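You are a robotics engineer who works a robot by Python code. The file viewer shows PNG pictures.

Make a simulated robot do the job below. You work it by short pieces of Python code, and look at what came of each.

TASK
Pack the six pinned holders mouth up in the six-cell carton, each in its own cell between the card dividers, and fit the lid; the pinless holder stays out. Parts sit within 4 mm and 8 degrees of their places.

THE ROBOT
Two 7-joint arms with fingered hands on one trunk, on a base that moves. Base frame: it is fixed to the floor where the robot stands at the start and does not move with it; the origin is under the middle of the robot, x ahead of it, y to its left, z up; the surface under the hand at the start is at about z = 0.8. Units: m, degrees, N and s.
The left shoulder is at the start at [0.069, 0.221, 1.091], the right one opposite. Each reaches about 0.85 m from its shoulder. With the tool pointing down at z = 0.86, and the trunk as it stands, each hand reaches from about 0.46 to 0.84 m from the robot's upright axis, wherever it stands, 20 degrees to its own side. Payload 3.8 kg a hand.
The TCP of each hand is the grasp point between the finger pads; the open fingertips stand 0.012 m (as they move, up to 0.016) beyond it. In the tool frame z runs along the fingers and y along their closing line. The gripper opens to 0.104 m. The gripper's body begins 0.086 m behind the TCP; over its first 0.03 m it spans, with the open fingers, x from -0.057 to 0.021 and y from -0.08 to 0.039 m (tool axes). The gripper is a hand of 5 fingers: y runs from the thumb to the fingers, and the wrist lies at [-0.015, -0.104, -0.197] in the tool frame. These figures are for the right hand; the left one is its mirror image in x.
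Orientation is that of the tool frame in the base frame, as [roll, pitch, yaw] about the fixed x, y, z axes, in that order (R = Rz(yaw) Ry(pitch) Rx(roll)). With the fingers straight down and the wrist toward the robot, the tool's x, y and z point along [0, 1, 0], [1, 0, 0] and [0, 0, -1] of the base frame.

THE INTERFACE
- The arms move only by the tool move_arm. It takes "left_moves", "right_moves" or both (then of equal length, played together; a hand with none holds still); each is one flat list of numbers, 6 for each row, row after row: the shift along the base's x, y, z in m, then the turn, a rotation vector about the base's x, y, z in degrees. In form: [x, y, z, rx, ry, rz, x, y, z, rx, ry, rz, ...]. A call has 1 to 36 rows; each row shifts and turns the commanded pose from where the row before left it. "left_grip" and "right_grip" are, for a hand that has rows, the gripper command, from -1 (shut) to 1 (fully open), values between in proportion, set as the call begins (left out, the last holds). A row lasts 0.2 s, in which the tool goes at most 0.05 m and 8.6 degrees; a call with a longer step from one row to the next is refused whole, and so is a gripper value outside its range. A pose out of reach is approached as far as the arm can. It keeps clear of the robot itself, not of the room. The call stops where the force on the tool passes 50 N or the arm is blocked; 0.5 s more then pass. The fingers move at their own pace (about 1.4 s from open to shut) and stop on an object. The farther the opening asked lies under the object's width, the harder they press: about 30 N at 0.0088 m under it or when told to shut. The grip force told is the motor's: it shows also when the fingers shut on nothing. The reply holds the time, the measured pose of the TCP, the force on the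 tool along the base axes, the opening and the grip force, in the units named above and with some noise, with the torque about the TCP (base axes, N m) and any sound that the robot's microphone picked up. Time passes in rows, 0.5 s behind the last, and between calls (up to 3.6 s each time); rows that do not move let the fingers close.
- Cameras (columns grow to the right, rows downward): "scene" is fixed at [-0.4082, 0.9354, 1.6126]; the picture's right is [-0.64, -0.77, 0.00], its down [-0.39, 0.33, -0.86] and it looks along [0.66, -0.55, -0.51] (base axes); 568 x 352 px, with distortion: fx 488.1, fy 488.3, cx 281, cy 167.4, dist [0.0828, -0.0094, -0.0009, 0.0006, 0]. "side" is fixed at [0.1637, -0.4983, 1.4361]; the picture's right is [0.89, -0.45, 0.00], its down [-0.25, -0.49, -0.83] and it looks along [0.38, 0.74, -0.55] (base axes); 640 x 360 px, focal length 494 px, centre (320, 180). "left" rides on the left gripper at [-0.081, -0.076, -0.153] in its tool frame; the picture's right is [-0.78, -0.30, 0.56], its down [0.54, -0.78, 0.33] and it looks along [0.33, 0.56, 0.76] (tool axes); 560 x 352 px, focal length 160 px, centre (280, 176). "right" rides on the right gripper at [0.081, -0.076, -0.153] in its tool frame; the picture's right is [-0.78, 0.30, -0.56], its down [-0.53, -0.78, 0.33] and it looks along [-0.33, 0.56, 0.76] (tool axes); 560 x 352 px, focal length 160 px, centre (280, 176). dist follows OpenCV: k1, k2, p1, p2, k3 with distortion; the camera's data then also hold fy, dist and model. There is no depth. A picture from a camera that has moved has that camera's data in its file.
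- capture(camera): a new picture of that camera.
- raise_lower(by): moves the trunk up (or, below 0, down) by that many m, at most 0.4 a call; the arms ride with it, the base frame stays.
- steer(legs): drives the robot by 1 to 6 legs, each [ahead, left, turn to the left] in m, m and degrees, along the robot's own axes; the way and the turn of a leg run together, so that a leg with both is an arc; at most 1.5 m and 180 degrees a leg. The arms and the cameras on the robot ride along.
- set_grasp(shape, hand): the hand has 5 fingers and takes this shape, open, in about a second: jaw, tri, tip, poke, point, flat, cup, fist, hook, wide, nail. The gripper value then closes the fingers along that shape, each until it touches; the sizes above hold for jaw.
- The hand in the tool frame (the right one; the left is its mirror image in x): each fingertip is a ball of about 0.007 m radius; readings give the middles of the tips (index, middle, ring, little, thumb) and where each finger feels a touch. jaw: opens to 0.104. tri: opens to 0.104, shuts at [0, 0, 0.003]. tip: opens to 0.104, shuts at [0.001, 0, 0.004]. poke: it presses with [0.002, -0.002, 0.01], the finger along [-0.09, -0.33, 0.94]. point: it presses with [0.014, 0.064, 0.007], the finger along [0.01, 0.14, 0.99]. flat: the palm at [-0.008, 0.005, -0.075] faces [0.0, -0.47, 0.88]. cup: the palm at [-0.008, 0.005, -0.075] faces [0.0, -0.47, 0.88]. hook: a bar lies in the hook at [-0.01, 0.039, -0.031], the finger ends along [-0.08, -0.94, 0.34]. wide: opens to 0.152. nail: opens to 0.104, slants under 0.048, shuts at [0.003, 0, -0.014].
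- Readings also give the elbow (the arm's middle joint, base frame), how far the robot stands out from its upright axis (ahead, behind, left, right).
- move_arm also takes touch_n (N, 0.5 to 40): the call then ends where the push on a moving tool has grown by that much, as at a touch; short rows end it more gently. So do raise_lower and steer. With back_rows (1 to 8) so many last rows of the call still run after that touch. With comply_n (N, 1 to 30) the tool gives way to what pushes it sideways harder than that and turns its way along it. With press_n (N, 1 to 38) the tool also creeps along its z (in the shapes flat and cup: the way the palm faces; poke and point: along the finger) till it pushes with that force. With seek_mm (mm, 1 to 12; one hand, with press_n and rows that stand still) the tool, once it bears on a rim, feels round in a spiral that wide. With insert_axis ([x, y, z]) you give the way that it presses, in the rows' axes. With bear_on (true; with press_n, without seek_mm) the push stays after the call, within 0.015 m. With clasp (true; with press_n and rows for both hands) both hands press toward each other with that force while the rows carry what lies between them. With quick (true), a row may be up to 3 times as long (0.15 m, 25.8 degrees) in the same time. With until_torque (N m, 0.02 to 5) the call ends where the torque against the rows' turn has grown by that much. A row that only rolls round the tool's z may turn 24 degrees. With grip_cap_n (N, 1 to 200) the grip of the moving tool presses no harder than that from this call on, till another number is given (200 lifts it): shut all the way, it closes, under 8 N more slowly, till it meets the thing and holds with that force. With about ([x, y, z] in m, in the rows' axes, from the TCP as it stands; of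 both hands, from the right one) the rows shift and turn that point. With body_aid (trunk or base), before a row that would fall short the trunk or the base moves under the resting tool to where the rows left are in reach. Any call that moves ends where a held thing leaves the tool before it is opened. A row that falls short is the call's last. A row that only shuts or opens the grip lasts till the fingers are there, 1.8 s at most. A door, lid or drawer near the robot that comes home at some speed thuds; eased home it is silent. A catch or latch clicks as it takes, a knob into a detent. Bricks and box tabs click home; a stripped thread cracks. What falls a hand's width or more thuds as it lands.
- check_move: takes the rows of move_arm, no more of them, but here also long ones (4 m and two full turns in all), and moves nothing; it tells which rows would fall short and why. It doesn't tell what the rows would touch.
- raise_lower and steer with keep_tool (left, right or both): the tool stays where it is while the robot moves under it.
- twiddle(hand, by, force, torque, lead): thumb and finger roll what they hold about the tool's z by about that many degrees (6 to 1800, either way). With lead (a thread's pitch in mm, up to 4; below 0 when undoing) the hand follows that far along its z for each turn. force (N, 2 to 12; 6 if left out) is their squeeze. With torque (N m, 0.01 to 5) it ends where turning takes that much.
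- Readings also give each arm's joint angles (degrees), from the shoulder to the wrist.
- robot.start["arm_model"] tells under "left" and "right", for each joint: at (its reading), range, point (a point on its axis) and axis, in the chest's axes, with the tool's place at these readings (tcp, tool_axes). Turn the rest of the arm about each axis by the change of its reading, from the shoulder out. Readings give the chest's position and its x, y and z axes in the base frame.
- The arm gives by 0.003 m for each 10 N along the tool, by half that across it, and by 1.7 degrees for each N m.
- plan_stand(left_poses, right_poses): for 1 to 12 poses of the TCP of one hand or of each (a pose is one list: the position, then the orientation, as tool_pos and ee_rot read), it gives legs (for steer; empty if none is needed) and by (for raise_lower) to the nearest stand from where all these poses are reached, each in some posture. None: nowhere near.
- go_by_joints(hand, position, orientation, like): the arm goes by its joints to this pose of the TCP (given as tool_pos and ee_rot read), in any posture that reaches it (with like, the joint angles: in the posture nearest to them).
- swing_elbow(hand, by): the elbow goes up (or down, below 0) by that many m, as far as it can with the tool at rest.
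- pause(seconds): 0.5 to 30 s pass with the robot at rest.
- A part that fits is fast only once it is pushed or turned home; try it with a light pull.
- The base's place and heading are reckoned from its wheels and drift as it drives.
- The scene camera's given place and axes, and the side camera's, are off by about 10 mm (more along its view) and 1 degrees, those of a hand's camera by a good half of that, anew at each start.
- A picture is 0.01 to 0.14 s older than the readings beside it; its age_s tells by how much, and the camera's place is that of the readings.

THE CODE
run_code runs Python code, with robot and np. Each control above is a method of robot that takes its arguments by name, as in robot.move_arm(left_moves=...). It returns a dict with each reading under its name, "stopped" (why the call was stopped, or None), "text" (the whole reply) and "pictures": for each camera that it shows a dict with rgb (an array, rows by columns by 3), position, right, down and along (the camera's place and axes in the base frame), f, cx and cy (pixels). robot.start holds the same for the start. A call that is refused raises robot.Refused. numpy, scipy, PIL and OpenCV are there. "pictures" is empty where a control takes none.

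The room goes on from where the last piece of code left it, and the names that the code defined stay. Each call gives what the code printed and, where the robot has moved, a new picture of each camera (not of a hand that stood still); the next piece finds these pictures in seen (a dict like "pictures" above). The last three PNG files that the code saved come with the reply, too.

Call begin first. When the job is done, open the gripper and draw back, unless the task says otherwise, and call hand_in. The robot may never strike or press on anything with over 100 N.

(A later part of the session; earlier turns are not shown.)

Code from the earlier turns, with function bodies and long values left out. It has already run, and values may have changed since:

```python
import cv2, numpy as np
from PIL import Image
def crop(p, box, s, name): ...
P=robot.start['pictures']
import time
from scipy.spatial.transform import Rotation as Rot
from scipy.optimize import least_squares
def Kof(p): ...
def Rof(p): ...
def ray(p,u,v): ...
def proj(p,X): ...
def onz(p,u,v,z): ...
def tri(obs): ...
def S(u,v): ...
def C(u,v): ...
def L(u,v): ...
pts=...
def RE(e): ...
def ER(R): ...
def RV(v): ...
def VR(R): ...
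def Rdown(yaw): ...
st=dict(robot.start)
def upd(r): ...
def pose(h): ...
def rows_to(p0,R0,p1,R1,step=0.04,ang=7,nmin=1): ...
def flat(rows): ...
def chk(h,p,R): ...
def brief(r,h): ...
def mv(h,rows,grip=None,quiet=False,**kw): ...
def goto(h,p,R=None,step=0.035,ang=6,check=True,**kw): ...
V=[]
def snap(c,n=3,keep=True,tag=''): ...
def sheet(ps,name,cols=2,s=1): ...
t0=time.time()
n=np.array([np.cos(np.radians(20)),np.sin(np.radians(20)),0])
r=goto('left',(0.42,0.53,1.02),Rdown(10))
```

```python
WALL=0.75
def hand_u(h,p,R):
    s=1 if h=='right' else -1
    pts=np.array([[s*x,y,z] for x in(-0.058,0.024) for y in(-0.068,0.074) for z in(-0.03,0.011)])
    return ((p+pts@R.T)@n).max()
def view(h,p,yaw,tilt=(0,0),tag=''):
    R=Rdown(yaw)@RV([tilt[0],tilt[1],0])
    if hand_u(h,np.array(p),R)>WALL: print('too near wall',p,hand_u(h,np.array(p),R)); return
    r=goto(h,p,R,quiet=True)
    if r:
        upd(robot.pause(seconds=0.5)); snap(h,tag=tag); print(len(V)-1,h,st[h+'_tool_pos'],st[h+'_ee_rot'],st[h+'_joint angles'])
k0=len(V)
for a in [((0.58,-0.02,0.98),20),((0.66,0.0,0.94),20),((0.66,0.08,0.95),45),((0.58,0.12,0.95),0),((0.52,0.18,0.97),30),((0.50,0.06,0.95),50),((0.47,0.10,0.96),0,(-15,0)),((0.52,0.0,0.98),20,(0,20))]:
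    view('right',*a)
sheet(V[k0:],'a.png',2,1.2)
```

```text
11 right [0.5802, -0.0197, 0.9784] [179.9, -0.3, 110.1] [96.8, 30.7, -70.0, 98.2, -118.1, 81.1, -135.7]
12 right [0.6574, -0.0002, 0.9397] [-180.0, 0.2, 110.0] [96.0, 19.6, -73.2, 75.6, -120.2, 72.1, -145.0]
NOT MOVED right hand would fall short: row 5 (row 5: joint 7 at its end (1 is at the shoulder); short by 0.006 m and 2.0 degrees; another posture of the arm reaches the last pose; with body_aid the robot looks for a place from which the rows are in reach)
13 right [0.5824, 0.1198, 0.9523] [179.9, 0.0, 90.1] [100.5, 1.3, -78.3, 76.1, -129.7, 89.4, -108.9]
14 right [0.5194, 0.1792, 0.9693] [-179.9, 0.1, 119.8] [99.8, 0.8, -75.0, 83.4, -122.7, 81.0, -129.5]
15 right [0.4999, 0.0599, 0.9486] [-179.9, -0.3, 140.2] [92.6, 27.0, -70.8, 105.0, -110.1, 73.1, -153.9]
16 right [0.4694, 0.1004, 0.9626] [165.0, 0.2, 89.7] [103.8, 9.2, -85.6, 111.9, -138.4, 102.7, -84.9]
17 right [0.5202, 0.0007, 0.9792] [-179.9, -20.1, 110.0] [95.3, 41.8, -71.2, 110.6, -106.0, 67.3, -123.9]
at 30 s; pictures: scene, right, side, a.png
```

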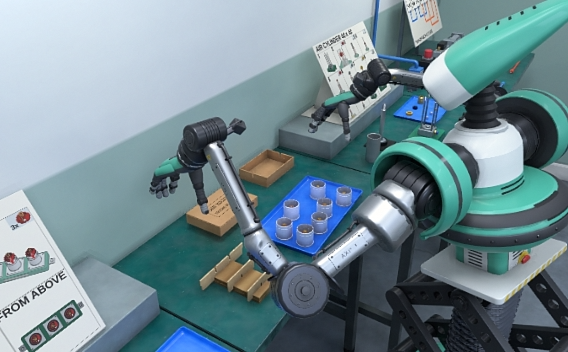

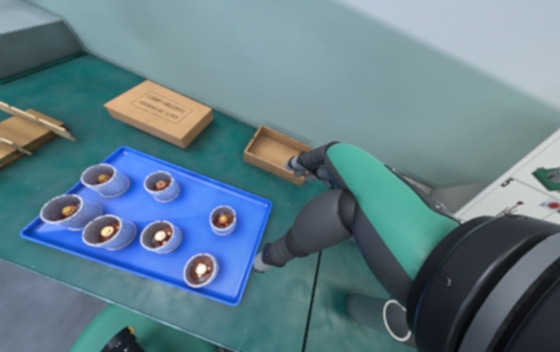

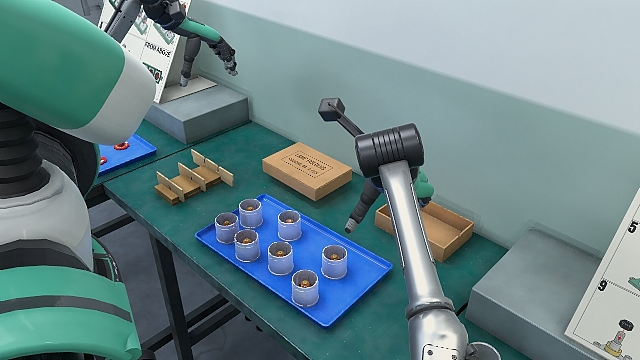

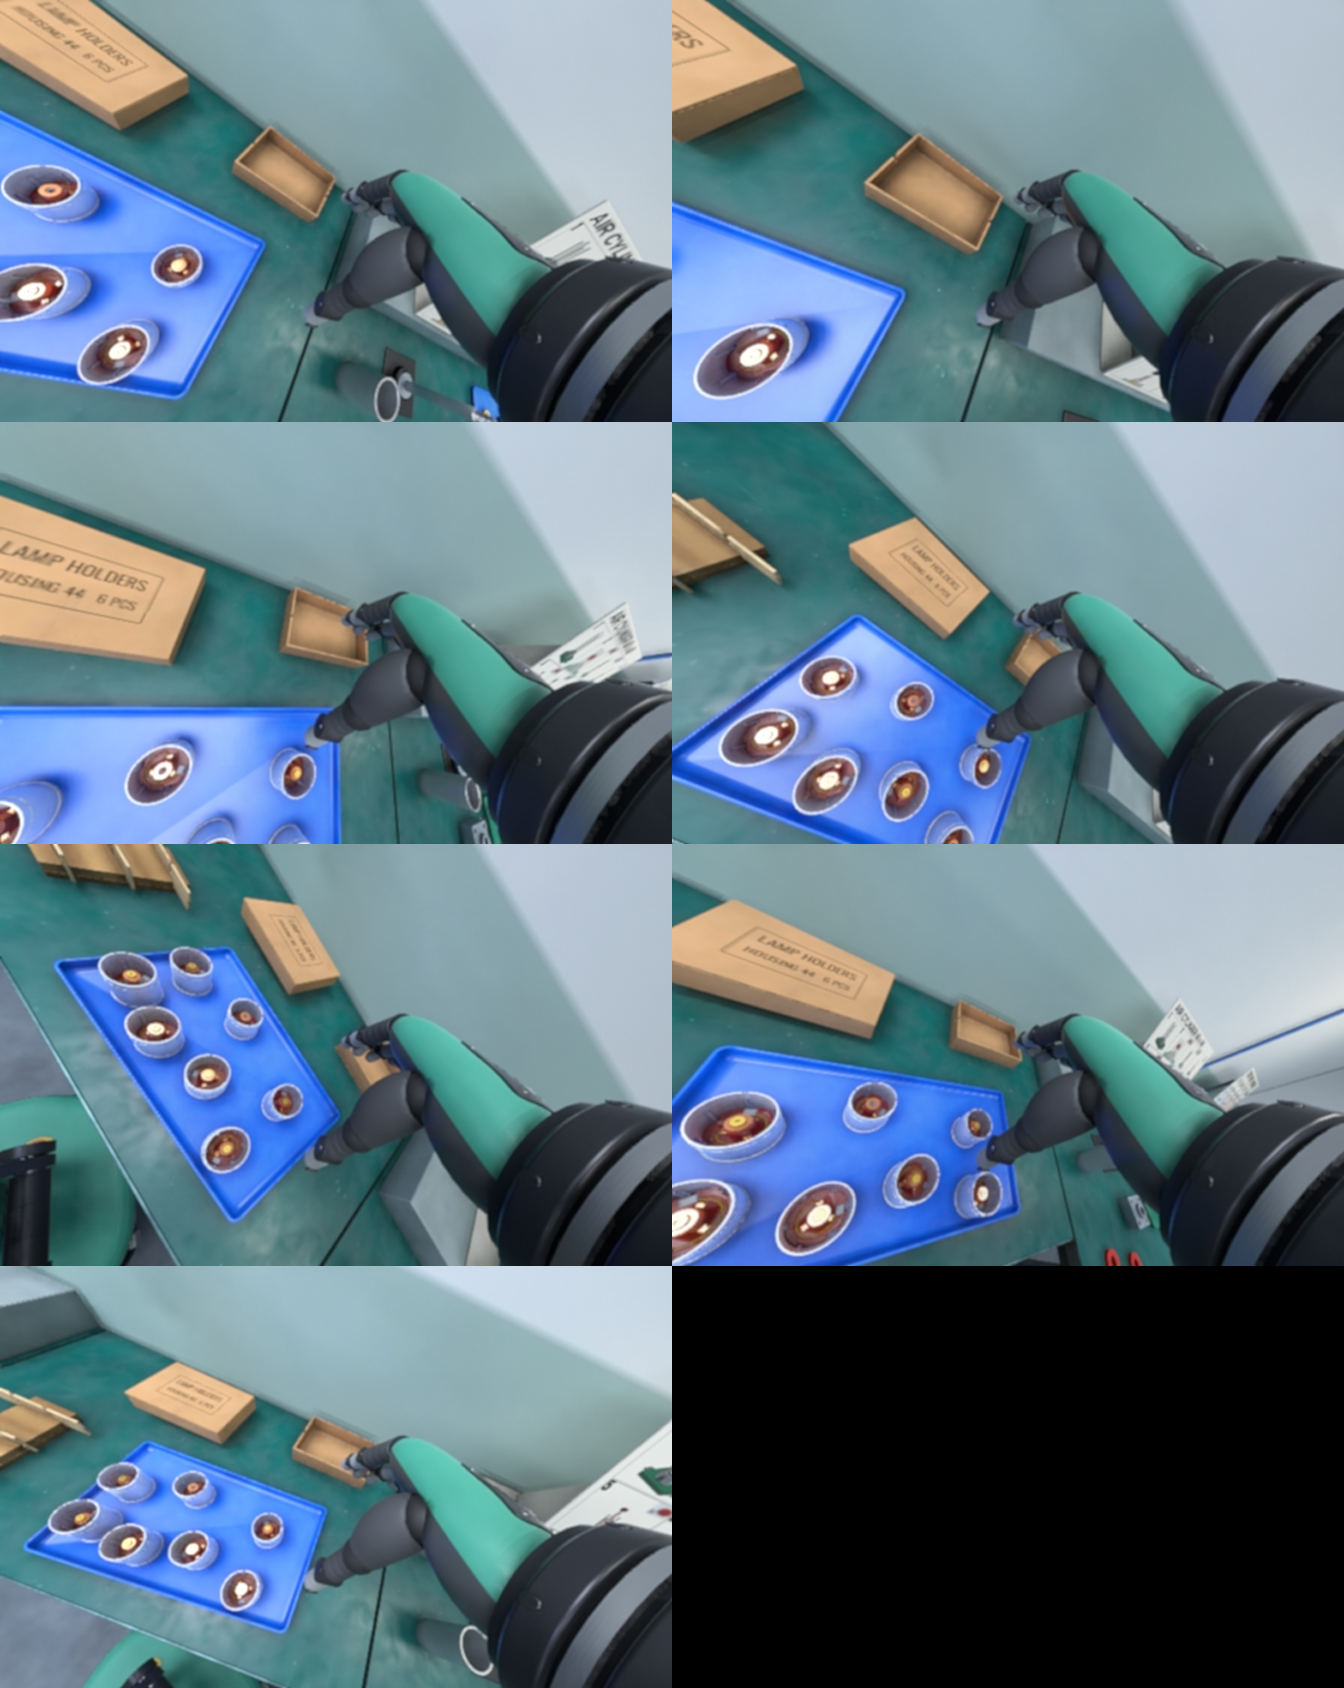

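```python
view('right',(0.47,-0.16,1.05),10)
snap('side',5);snap('scene',5)
k0=len(V)
for a in [((0.54,0.32,1.0),0),((0.62,0.22,0.96),10),((0.66,0.17,0.93),20),((0.62,0.14,0.95),-15),((0.60,0.22,0.97),20,(0,-20)),((0.55,0.26,0.98),0,(-15,0))]:
    view('left',*a)
sheet(V[k0:],'a.png',2,1.3)
```

```text
18 right [0.4681, -0.1602, 1.0496] [-180.0, 0.2, 100.0] [106.7, 60.9, -65.4, 125.3, -101.4, 90.5, -127.6]
21 left [0.5405, 0.3208, 1.0] [179.7, 0.2, 89.8] [58.9, 61.1, -20.4, 111.7, 60.6, -92.7, 28.8]
22 left [0.6203, 0.2191, 0.9605] [-179.7, -0.3, 100.0] [71.2, 38.1, -38.5, 97.9, 38.6, -96.9, 42.2]
too near wall (0.66, 0.17, 0.93) 0.7523405540840633
23 left [0.6209, 0.1412, 0.9498] [179.7, -0.1, 75.2] [72.3, 33.6, -41.1, 96.4, 47.6, -88.0, 25.5]
24 left [0.5995, 0.2193, 0.9696] [179.8, 20.2, 109.6] [59.3, 44.2, -25.5, 108.8, 44.9, -90.4, 58.9]
25 left [0.5509, 0.2607, 0.9793] [165.5, 0.1, 90.2] [50.5, 61.8, -22.9, 125.1, 45.8, -80.1, 42.0]
at 43 s; pictures: scene, right, left, side, a.png
```

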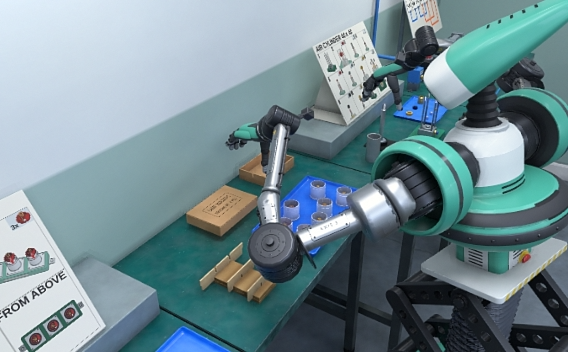

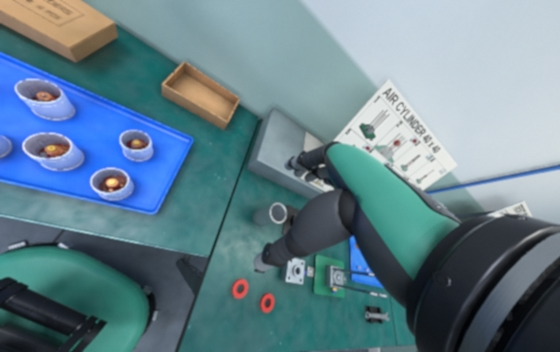

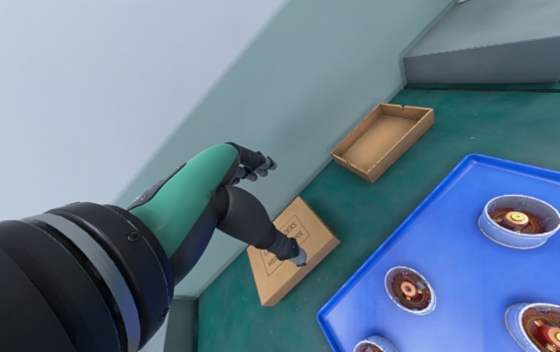

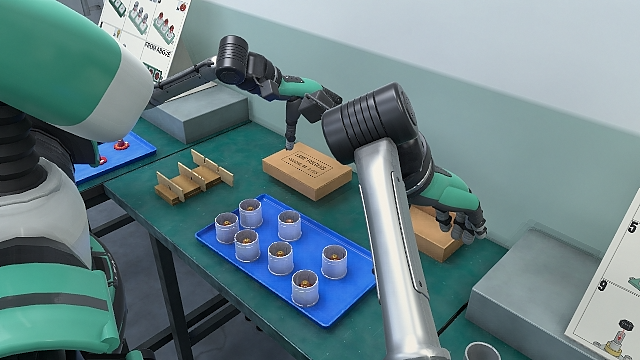

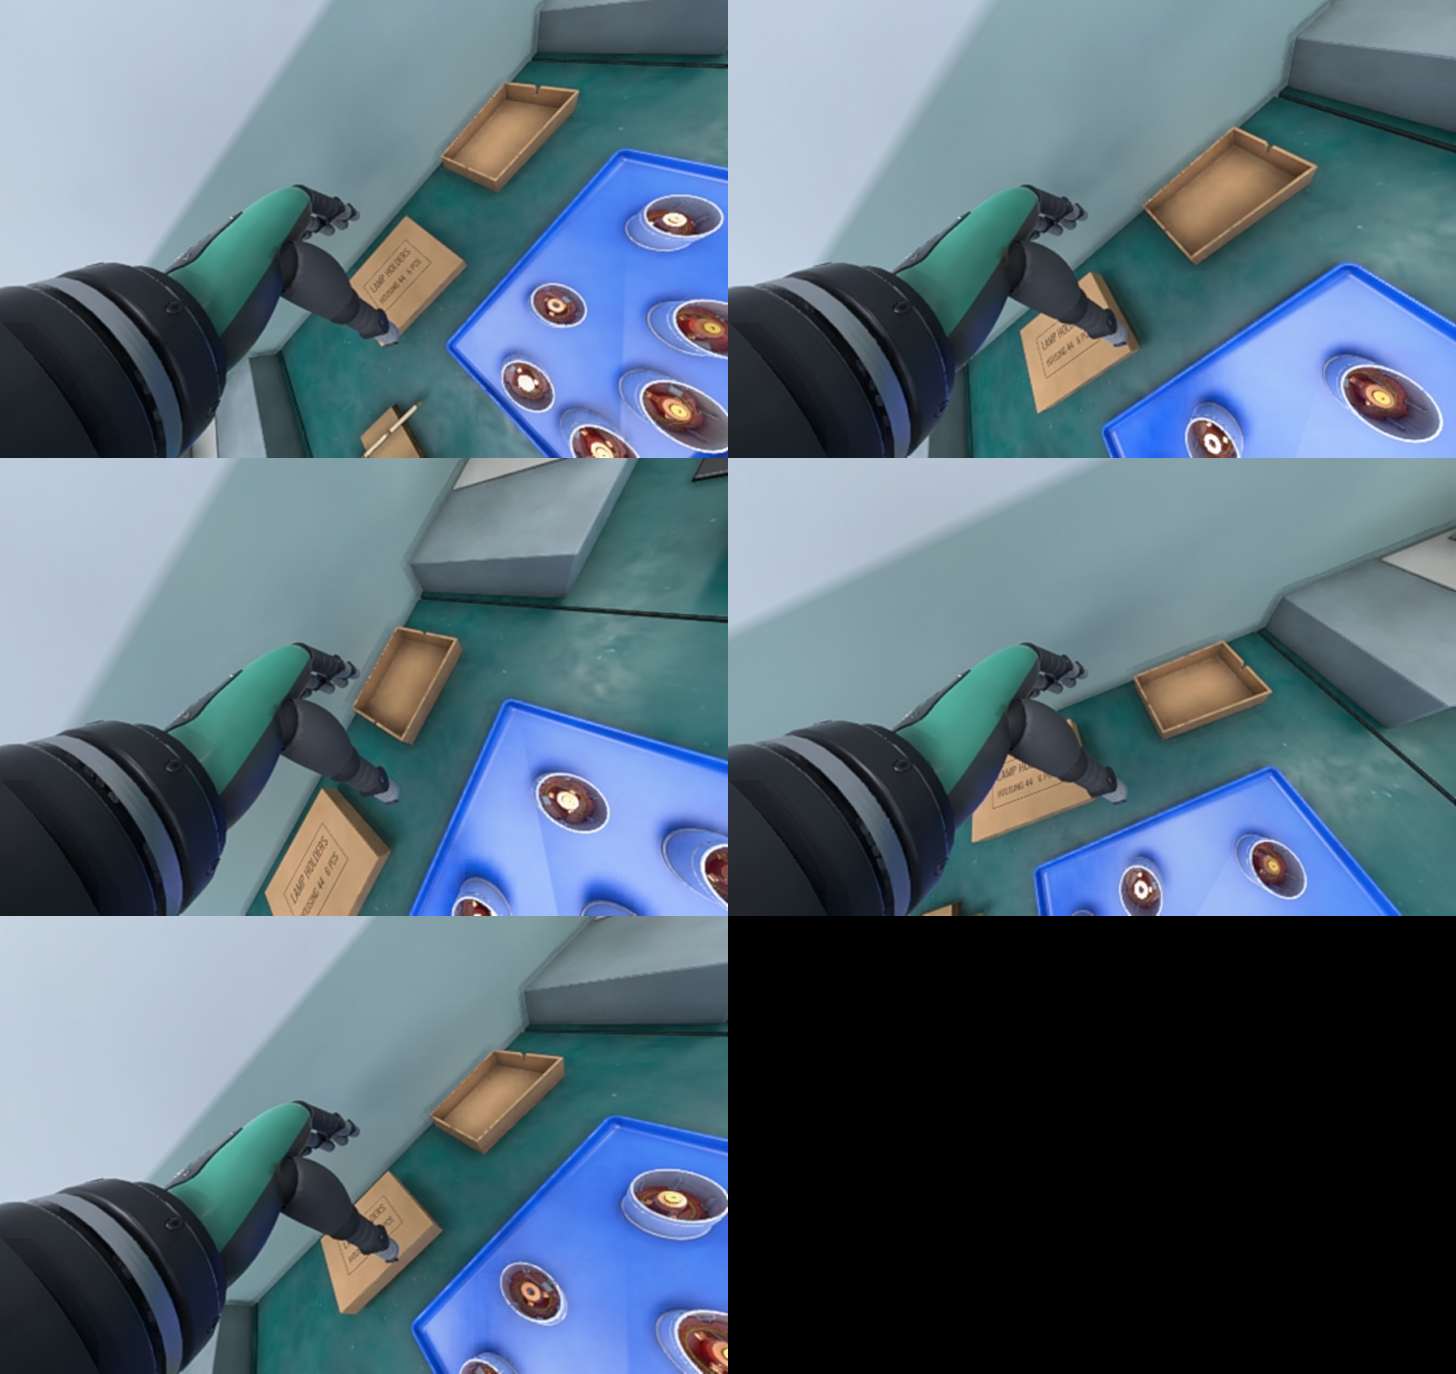

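```python
OBS=[]
def add(vi,off,s,**k):
    for nme,(u,v) in k.items(): OBS.append((vi,nme,(u-off[0]+.5)/s-.5,(v-off[1]+.5)/s-.5))
add(4,(0,0),1.3,lid_fl=(465,154),lid_fr=(597,63),lid_nr=(712,106),lid_nl=(518,210))
add(5,(728,0),1.3,lid_fl=(1135,133),lid_fr=(1207,40),lid_nr=(1290,37),lid_nl=(1195,151))
add(6,(0,458),1.3,lid_fl=(427,624),lid_fr=(560,530),lid_nr=(675,583),lid_nl=(476,691))
add(7,(728,458),1.3,lid_fl=(1121,686),lid_fr=(1202,595),lid_nr=(1296,624),lid_nl=(1187,743),box_fl=(1238,529),box_nl=(1325,537))
add(8,(0,916),1.3,lid_fl=(374,1194),lid_fr=(473,1115),lid_nr=(566,1189),lid_nl=(421,1280),box_fl=(533,1039),box_nl=(631,1075),box_fr=(683,924))
add(9,(728,916),1.3,lid_fr=(1108,1119),lid_nr=(1171,1126),lid_nl=(1138,1234),h6=(1285,1039),h7=(1386,1018),h5=(1344,1085),h4=(1249,1125),h3=(1364,1146),h2=(1261,1191),h1=(1344,1208),box_fr=(1154,1004),box_nr=(1191,998),box_nl=(1170,1072))
add(21,(0,0),1.3,box_fl=(442,156),box_fr=(504,83),box_nr=(579,90),box_nl=(496,182),lid_fr=(407,216),lid_nr=(466,263),h6=(684,217),h4=(558,304),h2=(527,385))
add(22,(728,0),1.3,box_fl=(1144,206),box_fr=(1235,127),box_nr=(1317,167),box_nl=(1194,263),lid_nl=(1037,412),h6=(1391,401))
add(23,(0,458),1.3,box_fl=(353,708),box_fr=(398,627),box_nr=(460,638),box_nl=(410,743),lid_fr=(322,788),lid_nr=(381,856),h6=(572,803))
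add(24,(728,458),1.3,box_fl=(1133,680),box_fr=(1223,641),box_nr=(1272,690),box_nl=(1166,736),lid_nl=(971,841),h6=(1278,870),h4=(1141,890))
add(25,(0,916),1.3,box_fl=(430,1113),box_fr=(497,1050),box_nr=(565,1058),box_nl=(483,1143),lid_fr=(388,1172),lid_nr=(441,1225),lid_nl=(340,1312),h4=(533,1293),h6=(675,1198))
add(11,(0,0),1.2,lid_nr=(112,110),lid_fr=(188,77),box_fl=(270,127),box_nl=(233,163),box_nr=(314,221),box_fr=(336,178),h4=(41,186),h6=(177,266),h7=(112,355))
add(12,(672,0),1.2,lid_fr=(799,68),box_fl=(918,132),box_nl=(864,181),box_nr=(975,253),box_fr=(1003,200),h6=(742,362))
add(13,(0,422),1.2,lid_fr=(206,568),lid_nr=(170,658),box_fl=(292,588),box_nl=(279,650),box_nr=(368,665),h4=(159,775),h6=(293,774))
add(14,(672,422),1.2,lid_fl=(917,517),lid_fr=(989,592),lid_nr=(946,637),lid_nl=(849,546),h2=(828,678),h4=(912,701),h1=(758,738),h3=(825,782),h5=(903,794),h6=(983,768))
add(15,(0,844),1.2,lid_nl=(243,898),lid_fl=(292,903),lid_fr=(336,973),lid_nr=(289,985),h1=(127,972),h2=(190,965),h3=(152,1028),h4=(244,1016),h5=(207,1076),h6=(283,1102),h7=(225,1151))
add(16,(672,844),1.2,lid_fl=(735,899),lid_fr=(894,974),lid_nr=(873,1024),h2=(731,1121),h4=(871,1104),h3=(815,1216),h5=(914,1179),h6=(974,1126),h7=(982,1194),box_fl=(957,1001),box_nl=(950,1037))
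add(17,(0,1266),1.2,lid_nl=(125,1392),lid_fl=(177,1362),lid_fr=(256,1402),lid_nr=(219,1430),h2=(120,1478),h1=(74,1518),h4=(192,1487),h3=(124,1543),h5=(191,1548),h6=(268,1528),h7=(241,1590),box_fl=(311,1416),box_nl=(293,1448))
for k,o in pts.items():
    if k in('box_nr_b',): continue
    for p,u,v in o:
        vi=0 if p is P['left'] else (2 if p is P['scene'] else 3)
        if k.startswith(('long','s1','s2')): continue
        OBS.append((vi,k,u,v))
CAMS=['left','right','scene','side']
CAL={c:np.zeros(6) for c in CAMS}
def cal(p,x=None):
    if x is None: x=CAL[p['cam']]
    R=Rof(p);q=dict(p)
    q['position']=np.array(p['position'])+R.T@x[:3]
    R2=Rot.from_rotvec(x[3:6]).as_matrix()@R
    q['right'],q['down'],q['along']=R2
    return q
names=sorted({o[1] for o in OBS})
X0=np.array([tri([(V[o[0]],o[2],o[3]) for o in OBS if o[1]==k])[0] for k in names])
def res(x):
    cs={c:x[6*i:6*i+6] for i,c in enumerate(CAMS)};X=x[24:].reshape(-1,3)
    q={vi:cal(V[vi],cs[V[vi]['cam']]) for vi in {o[0] for o in OBS}}
    r=[proj(q[vi],X[names.index(k)])-(u,v) for vi,k,u,v in OBS]
    pr=np.concatenate([np.r_[cs[c][:3]/(0.006 if c in('left','right') else 0.012),cs[c][3:]/np.radians(0.7 if c in('left','right') else 1.2)] for c in CAMS])*0.5
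    return np.r_[np.ravel(r),pr]
sol=least_squares(res,np.r_[np.zeros(24),X0.ravel()],loss='soft_l1',f_scale=1.0,x_scale=0.001)
for i,c in enumerate(CAMS): CAL[c]=sol.x[6*i:6*i+6]; print(c,CAL[c][:3]*1000,np.degrees(CAL[c][3:]))
XP=dict(zip(names,sol.x[24:].reshape(-1,3)))
for k in names: print(k,XP[k])
r=res(sol.x)[:-24].reshape(-1,2);print('rms',np.sqrt((r**2).mean()))
for o,e in zip(OBS,r):
    if np.linalg.norm(e)>1.5: print(o[:2],e)
```

```text
left [2.6954 5.4764 0.2671] [-0.5589  0.3555 -0.2851]
right [ 3.0743 -0.8153 10.9523] [0.4808 0.5283 0.4836]
scene [5.7193 7.2653 2.841 ] [-1.2141  0.9949 -0.1443]
side [-6.1167 17.9143  3.8794] [-0.3829 -0.8258  0.7511]
box_fl [0.7307 0.1857 0.8302]
box_fr [0.7794 0.0329 0.8313]
box_nl [0.6294 0.1514 0.8269]
box_nr [ 0.6804 -0.0005  0.8299]
h1 [0.3491 0.2426 0.8402]
h2 [0.4062 0.2667 0.8382]
h3 [0.3663 0.1769 0.8397]
h4 [0.4603 0.1962 0.8393]
h5 [0.4084 0.1175 0.8395]
h6 [0.4884 0.0683 0.8412]
h7 [0.4152 0.0335 0.8414]
lid_fl [0.6019 0.4497 0.8461]
lid_fr [0.6563 0.2885 0.8462]
lid_nl [0.4903 0.4112 0.8467]
lid_nr [0.5453 0.251  0.8458]
rms 1.513776726315315
(5, 'lid_fl') [-1.1215 -2.5722]
(7, 'lid_nr') [1.0104 1.7418]
(7, 'box_nl') [0.8112 1.325 ]
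(8, 'box_nl') [0.568  3.0595]
(8, 'box_fr') [-8.9698 -1.3985]
(9, 'lid_nr') [-1.7395  1.4784]
(9, 'lid_nl') [-3.4029  0.6328]
(9, 'h6') [ 0.8902 -2.2602]
(9, 'h4') [ 0.4044 -1.6808]
(9, 'box_fr') [-8.9095  4.3056]
(9, 'box_nl') [-3.0369 -1.8903]
(21, 'box_fr') [ 2.5352 -0.6522]
(21, 'lid_nr') [-1.3459 -2.4063]
(22, 'box_nr') [ 1.5456 -1.9557]
(22, 'box_nl') [-0.9968 -3.2794]
(22, 'lid_nl') [ 2.7579 -0.6243]
(23, 'box_nr') [-1.7977  0.6552]
(23, 'box_nl') [-4.6896 -1.1035]
(24, 'box_fr') [-0.084   1.5379]
(24, 'box_nr') [-1.3363  2.2078]
(24, 'box_nl') [-3.3883 -0.6287]
(24, 'lid_nl') [1.34   1.6001]
(24, 'h6') [-3.0284  0.166 ]
(24, 'h4') [-0.9318  2.1664]
(25, 'box_fl') [0.4916 2.8261]
(25, 'box_nl') [-2.6307  0.7725]
(25, 'lid_nr') [-4.2665 -0.648 ]
(25, 'lid_nl') [1.8428 1.8356]
(25, 'h6') [ 5.7946 -0.101 ]
(11, 'lid_nr') [0.1388 3.6475]
(11, 'box_nr') [ 1.1339 -2.5374]
(11, 'box_fr') [-1.1209  1.01  ]
(11, 'h4') [2.0054 1.567 ]
(11, 'h6') [-3.0535 -0.3134]
(12, 'box_fl') [-0.8504  1.9119]
(12, 'box_nl') [-0.9073  3.749 ]
(12, 'box_fr') [-1.4261 -1.287 ]
(13, 'lid_fr') [-1.559   0.8186]
(13, 'lid_nr') [-2.9737  0.922 ]
(13, 'box_fl') [ 1.6297 -0.546 ]
(13, 'box_nl') [ 3.9039 -2.8039]
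(13, 'box_nr') [-1.4801  0.3487]
(13, 'h4') [-1.1105 -1.6515]
(13, 'h6') [1.2253 2.8466]
(14, 'lid_nr') [ 2.9681 -2.6701]
(14, 'h1') [ 1.8081 -0.6165]
(15, 'lid_fl') [5.7759 2.4307]
(15, 'lid_fr') [3.5232 3.1143]
(15, 'lid_nr') [4.5236 0.583 ]
(16, 'lid_nr') [0.0741 1.5615]
(16, 'h4') [-0.032  -1.5905]
(16, 'box_fl') [ 1.4364 -0.7422]
(16, 'box_nl') [4.4243 1.0604]
(17, 'lid_fr') [-1.2094 -4.2768]
(17, 'lid_nr') [-1.6613  2.8752]
(17, 'h4') [-1.7896 -1.2534]
(17, 'h5') [-1.7252  1.0314]
(17, 'h6') [-2.6948  0.7634]
(17, 'h7') [-2.8956  0.9506]
(17, 'box_fl') [2.3084 0.423 ]
(17, 'box_nl') [-0.4884  1.6479]
at 43 s; pictures: none, as the robot has not moved
```

```python
for i,p in enumerate(V):
    if p['cam'] in('left','right'):
        print(i,p['cam'],p['tR'].T@(p['position']-p['tp']),p['tR'].T@p['along'],p['tR'].T@p['right'],p['age_s'],[k for k in p.keys() if k in('dist','model')])
def over(p,pts3=None,lines=None,s=3,box=None,docal=True):
    q=cal(p) if docal else p
    if box is None: box=(0,0,p['rgb'].shape[1],p['rgb'].shape[0])
    im=cv2.resize(p['rgb'][box[1]:box[3],box[0]:box[2]],None,fx=s,fy=s,interpolation=cv2.INTER_CUBIC)
    T=lambda X:((proj(q,X)-box[:2]+.5)*s-.5)
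    if pts3 is not None:
        for u in T(np.array(pts3)):
            if np.abs(u).max()<1e4: cv2.circle(im,(int(u[0]*16),int(u[1]*16)),32,(255,0,0),-1,cv2.LINE_AA,4)
    for l in lines or []:
        u=T(np.array(l))
        if np.abs(u).max()<1e4: cv2.polylines(im,[np.round(u*16).astype(np.int32)],False,(255,0,0),1,cv2.LINE_AA,4)
    return im
sheet([over(V[i],list(XP.values()),s=1.6) for i in(9,25,15,17)],'a.png',2)
```

```text
0 left [-0.0839 -0.0776 -0.153 ] [0.3341 0.5565 0.7608] [-0.7761 -0.2957  0.557 ] 0.119 []
1 right [ 0.0825 -0.0784 -0.1534] [-0.3327  0.5566  0.7612] [-0.7766  0.2963 -0.556 ] 0.131 []
4 left [-0.082  -0.0781 -0.153 ] [0.3318 0.5576 0.7609] [-0.7757 -0.2978  0.5564] 0.114 []
5 left [-0.0814 -0.0778 -0.152 ] [0.335  0.5556 0.761 ] [-0.7748 -0.2972  0.5579] 0.112 []
6 left [-0.083  -0.0761 -0.1537] [0.335  0.5531 0.7628] [-0.7766 -0.2965  0.556 ] 0.126 []
7 left [-0.0831 -0.077  -0.1522] [0.3341 0.5572 0.7601] [-0.7767 -0.2942  0.5569] 0.125 []
8 left [-0.082  -0.0778 -0.1546] [0.3362 0.5554 0.7606] [-0.7755 -0.295   0.5581] 0.123 []
9 left [-0.0824 -0.0744 -0.1518] [0.3328 0.5563 0.7614] [-0.7754 -0.2979  0.5567] 0.121 []
10 left [-0.0822 -0.0783 -0.154 ] [0.3319 0.5536 0.7639] [-0.7769 -0.2989  0.5542] 0.118 []
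11 right [ 0.0822 -0.0775 -0.1525] [-0.3348  0.5551  0.7614] [-0.7761  0.2959 -0.557 ] 0.128 []
12 right [ 0.0836 -0.0762 -0.1526] [-0.3324  0.555   0.7625] [-0.7768  0.2974 -0.5552] 0.127 []
13 right [ 0.0819 -0.0771 -0.1512] [-0.3341  0.5533  0.7632] [-0.7785  0.2943 -0.5543] 0.124 []
14 right [ 0.0823 -0.0781 -0.152 ] [-0.3327  0.5553  0.7621] [-0.777   0.2966 -0.5553] 0.122 []
15 right [ 0.0828 -0.077  -0.1525] [-0.3356  0.5542  0.7617] [-0.7768  0.2945 -0.5567] 0.12 []
16 right [ 0.0821 -0.0775 -0.1517] [-0.3318  0.5567  0.7617] [-0.7766  0.2971 -0.5554] 0.117 []
17 right [ 0.0813 -0.0769 -0.1515] [-0.3347  0.5549  0.7615] [-0.7768  0.2949 -0.5564] 0.115 []
18 right [ 0.081  -0.0772 -0.1525] [-0.3355  0.5551  0.7611] [-0.775   0.2966 -0.558 ] 0.113 []
21 left [-0.0826 -0.0777 -0.1534] [0.3363 0.5543 0.7614] [-0.7772 -0.2932  0.5567] 0.115 []
22 left [-0.0799 -0.0784 -0.1518] [0.3341 0.5551 0.7618] [-0.7757 -0.2971  0.5568] 0.129 []
23 left [-0.0829 -0.0777 -0.1512] [0.334  0.5569 0.7605] [-0.7742 -0.2981  0.5584] 0.127 []
24 left [-0.0819 -0.0767 -0.1528] [0.3342 0.5546 0.7621] [-0.7765 -0.2964  0.5561] 0.125 []
25 left [-0.0813 -0.0776 -0.1527] [0.3344 0.5556 0.7613] [-0.7763 -0.2955  0.5567] 0.122 []
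at 43 s; pictures: a.png
```

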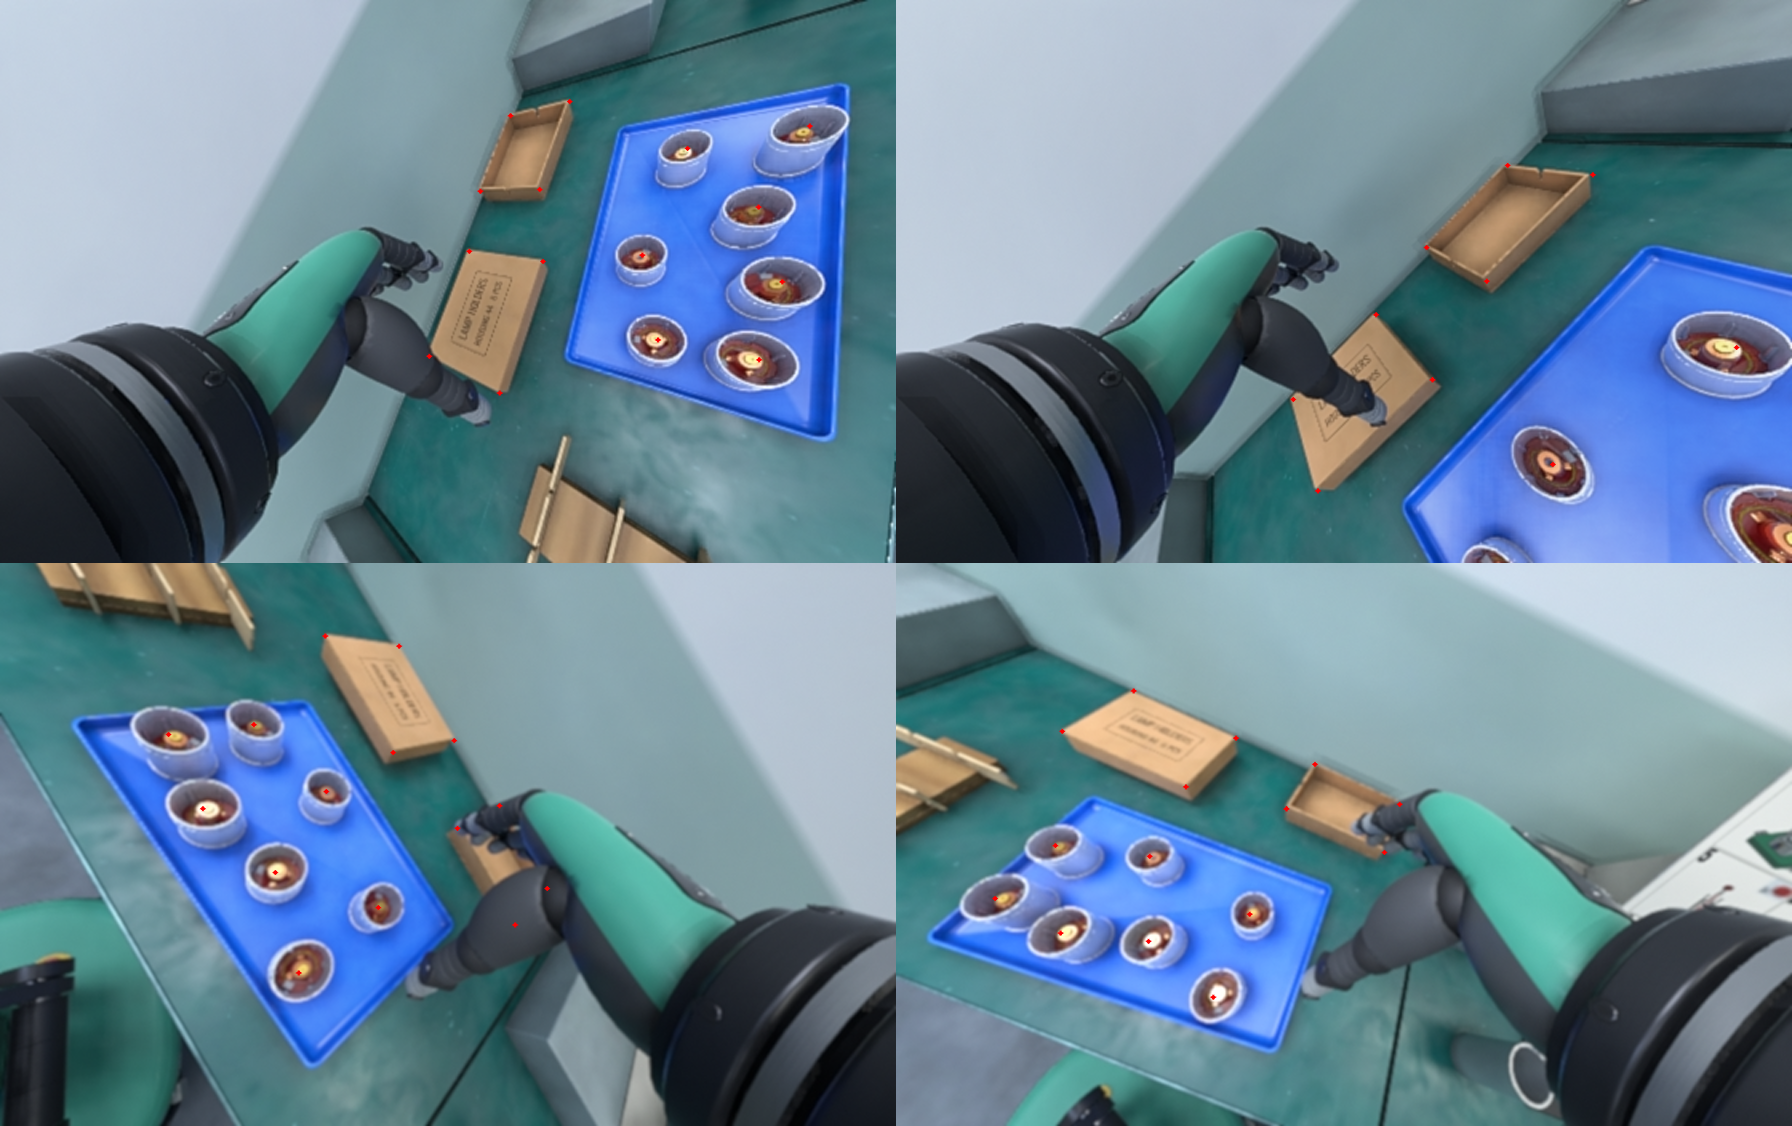

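```python
from scipy.ndimage import map_coordinates, gaussian_filter, gaussian_filter1d
poly=np.array([(0,215),(90,200),(125,205),(190,150),(230,138),(280,155),(280,180),(255,195),(280,230),(310,255),(305,270),(260,255),(220,235),(175,290),(165,330),(140,352),(0,352)])
mL=np.zeros((352,560),np.uint8);cv2.fillPoly(mL,[poly.astype(np.int32)],1);mL=cv2.dilate(mL,np.ones((15,15),np.uint8))
MASK={'left':mL,'right':mL[:,::-1].copy()}
def chan(p,c):
    key='_'+c
    if key not in p:
        a=p['rgb'].astype(float)
        p[key]={'RG':a[...,0]-a[...,1],'R':a[...,0],'G':a[...,1],'Y':a.mean(2),'BG':a[...,2]-a[...,1],'RB':a[...,0]-a[...,2]}[c]
    return p[key]
def search(p,uv,nrm,c,kind,w,thr):
    ts=np.arange(-w-1.5,w+1.51,0.25);tg=np.stack([-nrm[:,1],nrm[:,0]],1)
    pr=0
    for o in(-0.7,0,0.7):
        q=uv[:,None,:]+nrm[:,None,:]*ts[None,:,None]+tg[:,None,:]*o
        pr=pr+map_coordinates(chan(p,c),[q[...,1],q[...,0]],order=1,mode='nearest')/3
    if kind=='ridge': rsp=-gaussian_filter1d(pr,3.2,axis=1,order=2,mode='nearest')*16
    elif kind=='dark': rsp=gaussian_filter1d(pr,3.2,axis=1,order=2,mode='nearest')*16
    elif kind=='fall': rsp=-gaussian_filter1d(pr,2.4,axis=1,order=1,mode='nearest')*4
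    elif kind=='rise': rsp=gaussian_filter1d(pr,2.4,axis=1,order=1,mode='nearest')*4
    else: rsp=np.abs(gaussian_filter1d(pr,2.4,axis=1,order=1,mode='nearest')*4)
    k=np.argmax(rsp[:,6:-6],1)+6;i=np.arange(len(k))
    a,b,cc=rsp[i,k-1],rsp[i,k],rsp[i,k+1]
    ok=(b>thr)&(b>=a)&(b>=cc)
    d=ts[k]+0.25*np.clip(0.5*(a-cc)/np.minimum(a-2*b+cc,-1e-9),-1,1)
    H,W=p['rgb'].shape[:2]
    ok&=(uv[:,0]>4)&(uv[:,0]<W-5)&(uv[:,1]>4)&(uv[:,1]<H-5)
    m=p.get('mask',MASK.get(p['cam']))
    if m is not None: ok&=m[np.clip(uv[:,1],0,H-1).astype(int),np.clip(uv[:,0],0,W-1).astype(int)]==0
    return uv+nrm*d[:,None],ok
def Rz(a): return RV([0,0,a])
CORN=np.array([[sx,sy,sz] for sx in(-1,1) for sy in(-1,1) for sz in(-1,1)],float)
EDG=[(i,j) for i in range(8) for j in range(i+1,8) if np.abs(CORN[i]-CORN[j]).sum()==2]
def boxpts(b,loc): # b: cx,cy,yaw(deg),su,sv,z0,z1 ; loc in [-1,1]^3
    return (loc*[b[3]/2,b[4]/2,(b[6]-b[5])/2])@Rz(b[2]).T+[b[0],b[1],(b[5]+b[6])/2]
def boxlines(b): return [boxpts(b,CORN[[i,j]]) for i,j in EDG]
def box_sil(p,q,b,w,c='RG',thr=6,skipbottom=False,sp=3.):
    out=[];cen=proj(q,boxpts(b,np.zeros((1,3))))[0]
    cl=(Rz(b[2]).T@(q['position']-[b[0],b[1],(b[5]+b[6])/2]))/[b[3]/2,b[4]/2,(b[6]-b[5])/2]
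    if np.min((boxpts(b,CORN)-q['position'])@q['along'])<0.03: return None
    for i,j in EDG:
        ax=[a for a in range(3) if CORN[i,a]==CORN[j,a]]
        fr=[cl[a]*CORN[i,a]>1 for a in ax]
        if sum(fr)!=1: continue
        if skipbottom and CORN[i,2]<0 and CORN[j,2]<0: continue
        e=proj(q,boxpts(b,CORN[[i,j]]));Lp=np.linalg.norm(e[1]-e[0])
        if Lp<8: continue
        m=int(min(Lp/sp,30));t=np.linspace(3/Lp,1-3/Lp,max(m,2))
        loc=CORN[i]+(CORN[j]-CORN[i])*t[:,None];uv=proj(q,boxpts(b,loc))
        tg=(e[1]-e[0])/Lp;nr=np.array([-tg[1],tg[0]])
        if nr@(e[0]-cen)<0:nr=-nr
        nr=np.tile(nr,(len(t),1));f,ok=search(p,uv,nr,c,'fall',w,thr)
        out.append((loc[ok],f[ok],nr[ok]))
    if not out: return None
    return [np.concatenate(x) for x in zip(*out)]
TH=np.linspace(0,2*np.pi,40,endpoint=False)
def ringpts(h,th): return np.stack([h[0]+h[3]*np.cos(th),h[1]+h[3]*np.sin(th),h[2]+0*th],-1)
def ring_obs(p,q,h,w):
    X=ringpts(h,TH)
    if np.min((X-q['position'])@q['along'])<0.03: return None
    uv=proj(q,X);tg=proj(q,ringpts(h,TH+0.01))-uv;tg/=np.linalg.norm(tg,axis=1)[:,None]
    nr=np.stack([-tg[:,1],tg[:,0]],1);f,ok=search(p,uv,nr,'R','ridge',w,8)
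    return TH[ok],f[ok],nr[ok]
H={k:np.r_[XP[k][:2],0.84,0.021] for k in names if k[0]=='h'}
def mkbox(pre,z0):
    c=np.array([XP[pre+'_'+k] for k in('nl','nr','fr','fl')]);du=(c[2]+c[3]-c[0]-c[1])/2;dv=(c[0]+c[3]-c[1]-c[2])/2
    return np.r_[c.mean(0)[:2],np.degrees(np.arctan2(du[1],du[0])),np.linalg.norm(du),np.linalg.norm(dv),z0,c[:,2].mean()]
B={'lid':mkbox('lid',0.82),'box':mkbox('box',0.795)}
USE=[i for i,p in enumerate(V) if p['cam'] in('left','right')]+[2,3]
DV={i:np.zeros(6) for i in USE}
def fit_all(w,perview=False,focal=False):
    global H,B
    O=[]
    for i in USE:
        p=V[i];q=cal(p,CAL[p['cam']]+DV[i])
        for k in H:
            o=ring_obs(p,q,H[k],w)
            if o is not None and len(o[0])>8: O.append((i,k,o))
        for k in B:
            if p['cam'] in('scene','side') and k=='box': continue
            o=box_sil(p,q,B[k],w)
            if o is not None and len(o[0])>4: O.append((i,k,o))
    hk=list(H)
    x0=np.r_[np.concatenate([CAL[c] for c in CAMS]),np.concatenate([H[k][:2] for k in hk]),H['h1'][2:],B['lid'],B['box']]
    nb=len(x0)
    def un(x):
        cs={c:x[6*i:6*i+6] for i,c in enumerate(CAMS)}
        h={k:np.r_[x[24+2*i:26+2*i],x[38:40]] for i,k in enumerate(hk)}
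        return cs,h,{'lid':x[40:47],'box':x[47:54]}
    def res(x,split=False):
        cs,h,b=un(x);q={i:cal(V[i],cs[V[i]['cam']]+DV[i]) for i in USE};r=[]
        for i,k,(l,f,nr) in O:
            X=ringpts(h[k],l) if k in h else boxpts(b[k],l)
            r.append(((proj(q[i],X)-f)*nr).sum(1))
        if split: return r
        pr=np.concatenate([np.r_[cs[c][:3]/(0.006 if c in('left','right') else 0.012),cs[c][3:]/np.radians(0.7 if c in('left','right') else 1.2)] for c in CAMS])*0.5
        return np.r_[np.concatenate(r),pr]
    xs=np.ones(nb)*0.001;xs[[42,49]]=0.3
    sol=least_squares(res,x0,loss='cauchy',f_scale=max(0.3,w/5),x_scale=xs,max_nfev=15)
    cs,H,B=un(sol.x);CAL.update(cs)
    r=res(sol.x,True);a=np.concatenate(r);print('w',w,'n',len(a),'mad',np.median(np.abs(a))*1.48)
    return O,r
for w in(4,3,2,1.5): O,rr=fit_all(w)
for c in CAMS: print(c,CAL[c][:3]*1000,np.degrees(CAL[c][3:]))
print(H);print(B)
for i in USE:
    a=np.concatenate([r for o,r in zip(O,rr) if o[0]==i]);print(i,len(a),round(np.median(np.abs(a))*1.48,2),end='; ')
def model_lines(): return [ringpts(h,np.linspace(0,2*np.pi,40)) for h in H.values()]+[l for b in B.values() for l in boxlines(b)]
sheet([over(V[9],lines=model_lines(),s=3,box=(260,30,560,300)),over(V[25],lines=model_lines(),s=3,box=(240,80,540,350)),over(V[17],lines=model_lines(),s=3,box=(20,50,320,320)),over(V[3],lines=model_lines(),s=3,box=(190,100,490,340))],'a.png',2)
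```

```text
w 4 n 6373 mad 0.4505098230856526
w 3 n 6458 mad 0.4395850849070959
w 2 n 6417 mad 0.4144816547433992
w 1.5 n 6299 mad 0.384733650684223
left [ 0.9553  6.9431 -1.9153] [-0.526   0.0477 -0.0034]
right [-0.2645  2.54    6.2444] [ 0.0154  0.1462 -0.0171]
scene [5.2664 7.3902 6.1384] [-1.3729  0.9996  0.1639]
side [-0.0111  1.4876 -0.663 ] [ 0.2507 -0.3963  0.4341]
{'h1': array([0.348 , 0.2441, 0.8459, 0.0207]), 'h2': array([0.4046, 0.2675, 0.8459, 0.0207]), 'h3': array([0.3643, 0.1786, 0.8459, 0.0207]), 'h4': array([0.4589, 0.1976, 0.8459, 0.0207]), 'h5': array([0.4064, 0.1196, 0.8459, 0.0207]), 'h6': array([0.4884, 0.0688, 0.8459, 0.0207]), 'h7': array([0.4143, 0.0345, 0.8459, 0.0207])}
{'lid': array([ 0.5712,  0.3508, 18.7337,  0.1178,  0.1697,  0.8194,  0.852 ]), 'box': array([ 0.7029,  0.0944, 18.55  ,  0.1076,  0.1605,  0.8006,  0.8374])}
0 399 0.19; 1 314 0.32; 4 139 0.42; 5 169 0.52; 6 147 0.23; 7 219 0.69; 8 199 0.41; 9 390 0.64; 10 187 0.58; 11 277 0.28; 12 162 0.38; 13 195 0.17; 14 347 0.71; 15 361 0.33; 16 369 0.43; 17 388 0.62; 18 272 0.95; 21 340 0.27; 22 199 0.96; 23 195 0.26; 24 130 0.28; 25 249 0.34; 2 315 0.18; 3 337 0.18;
at 43 s; pictures: a.png
```

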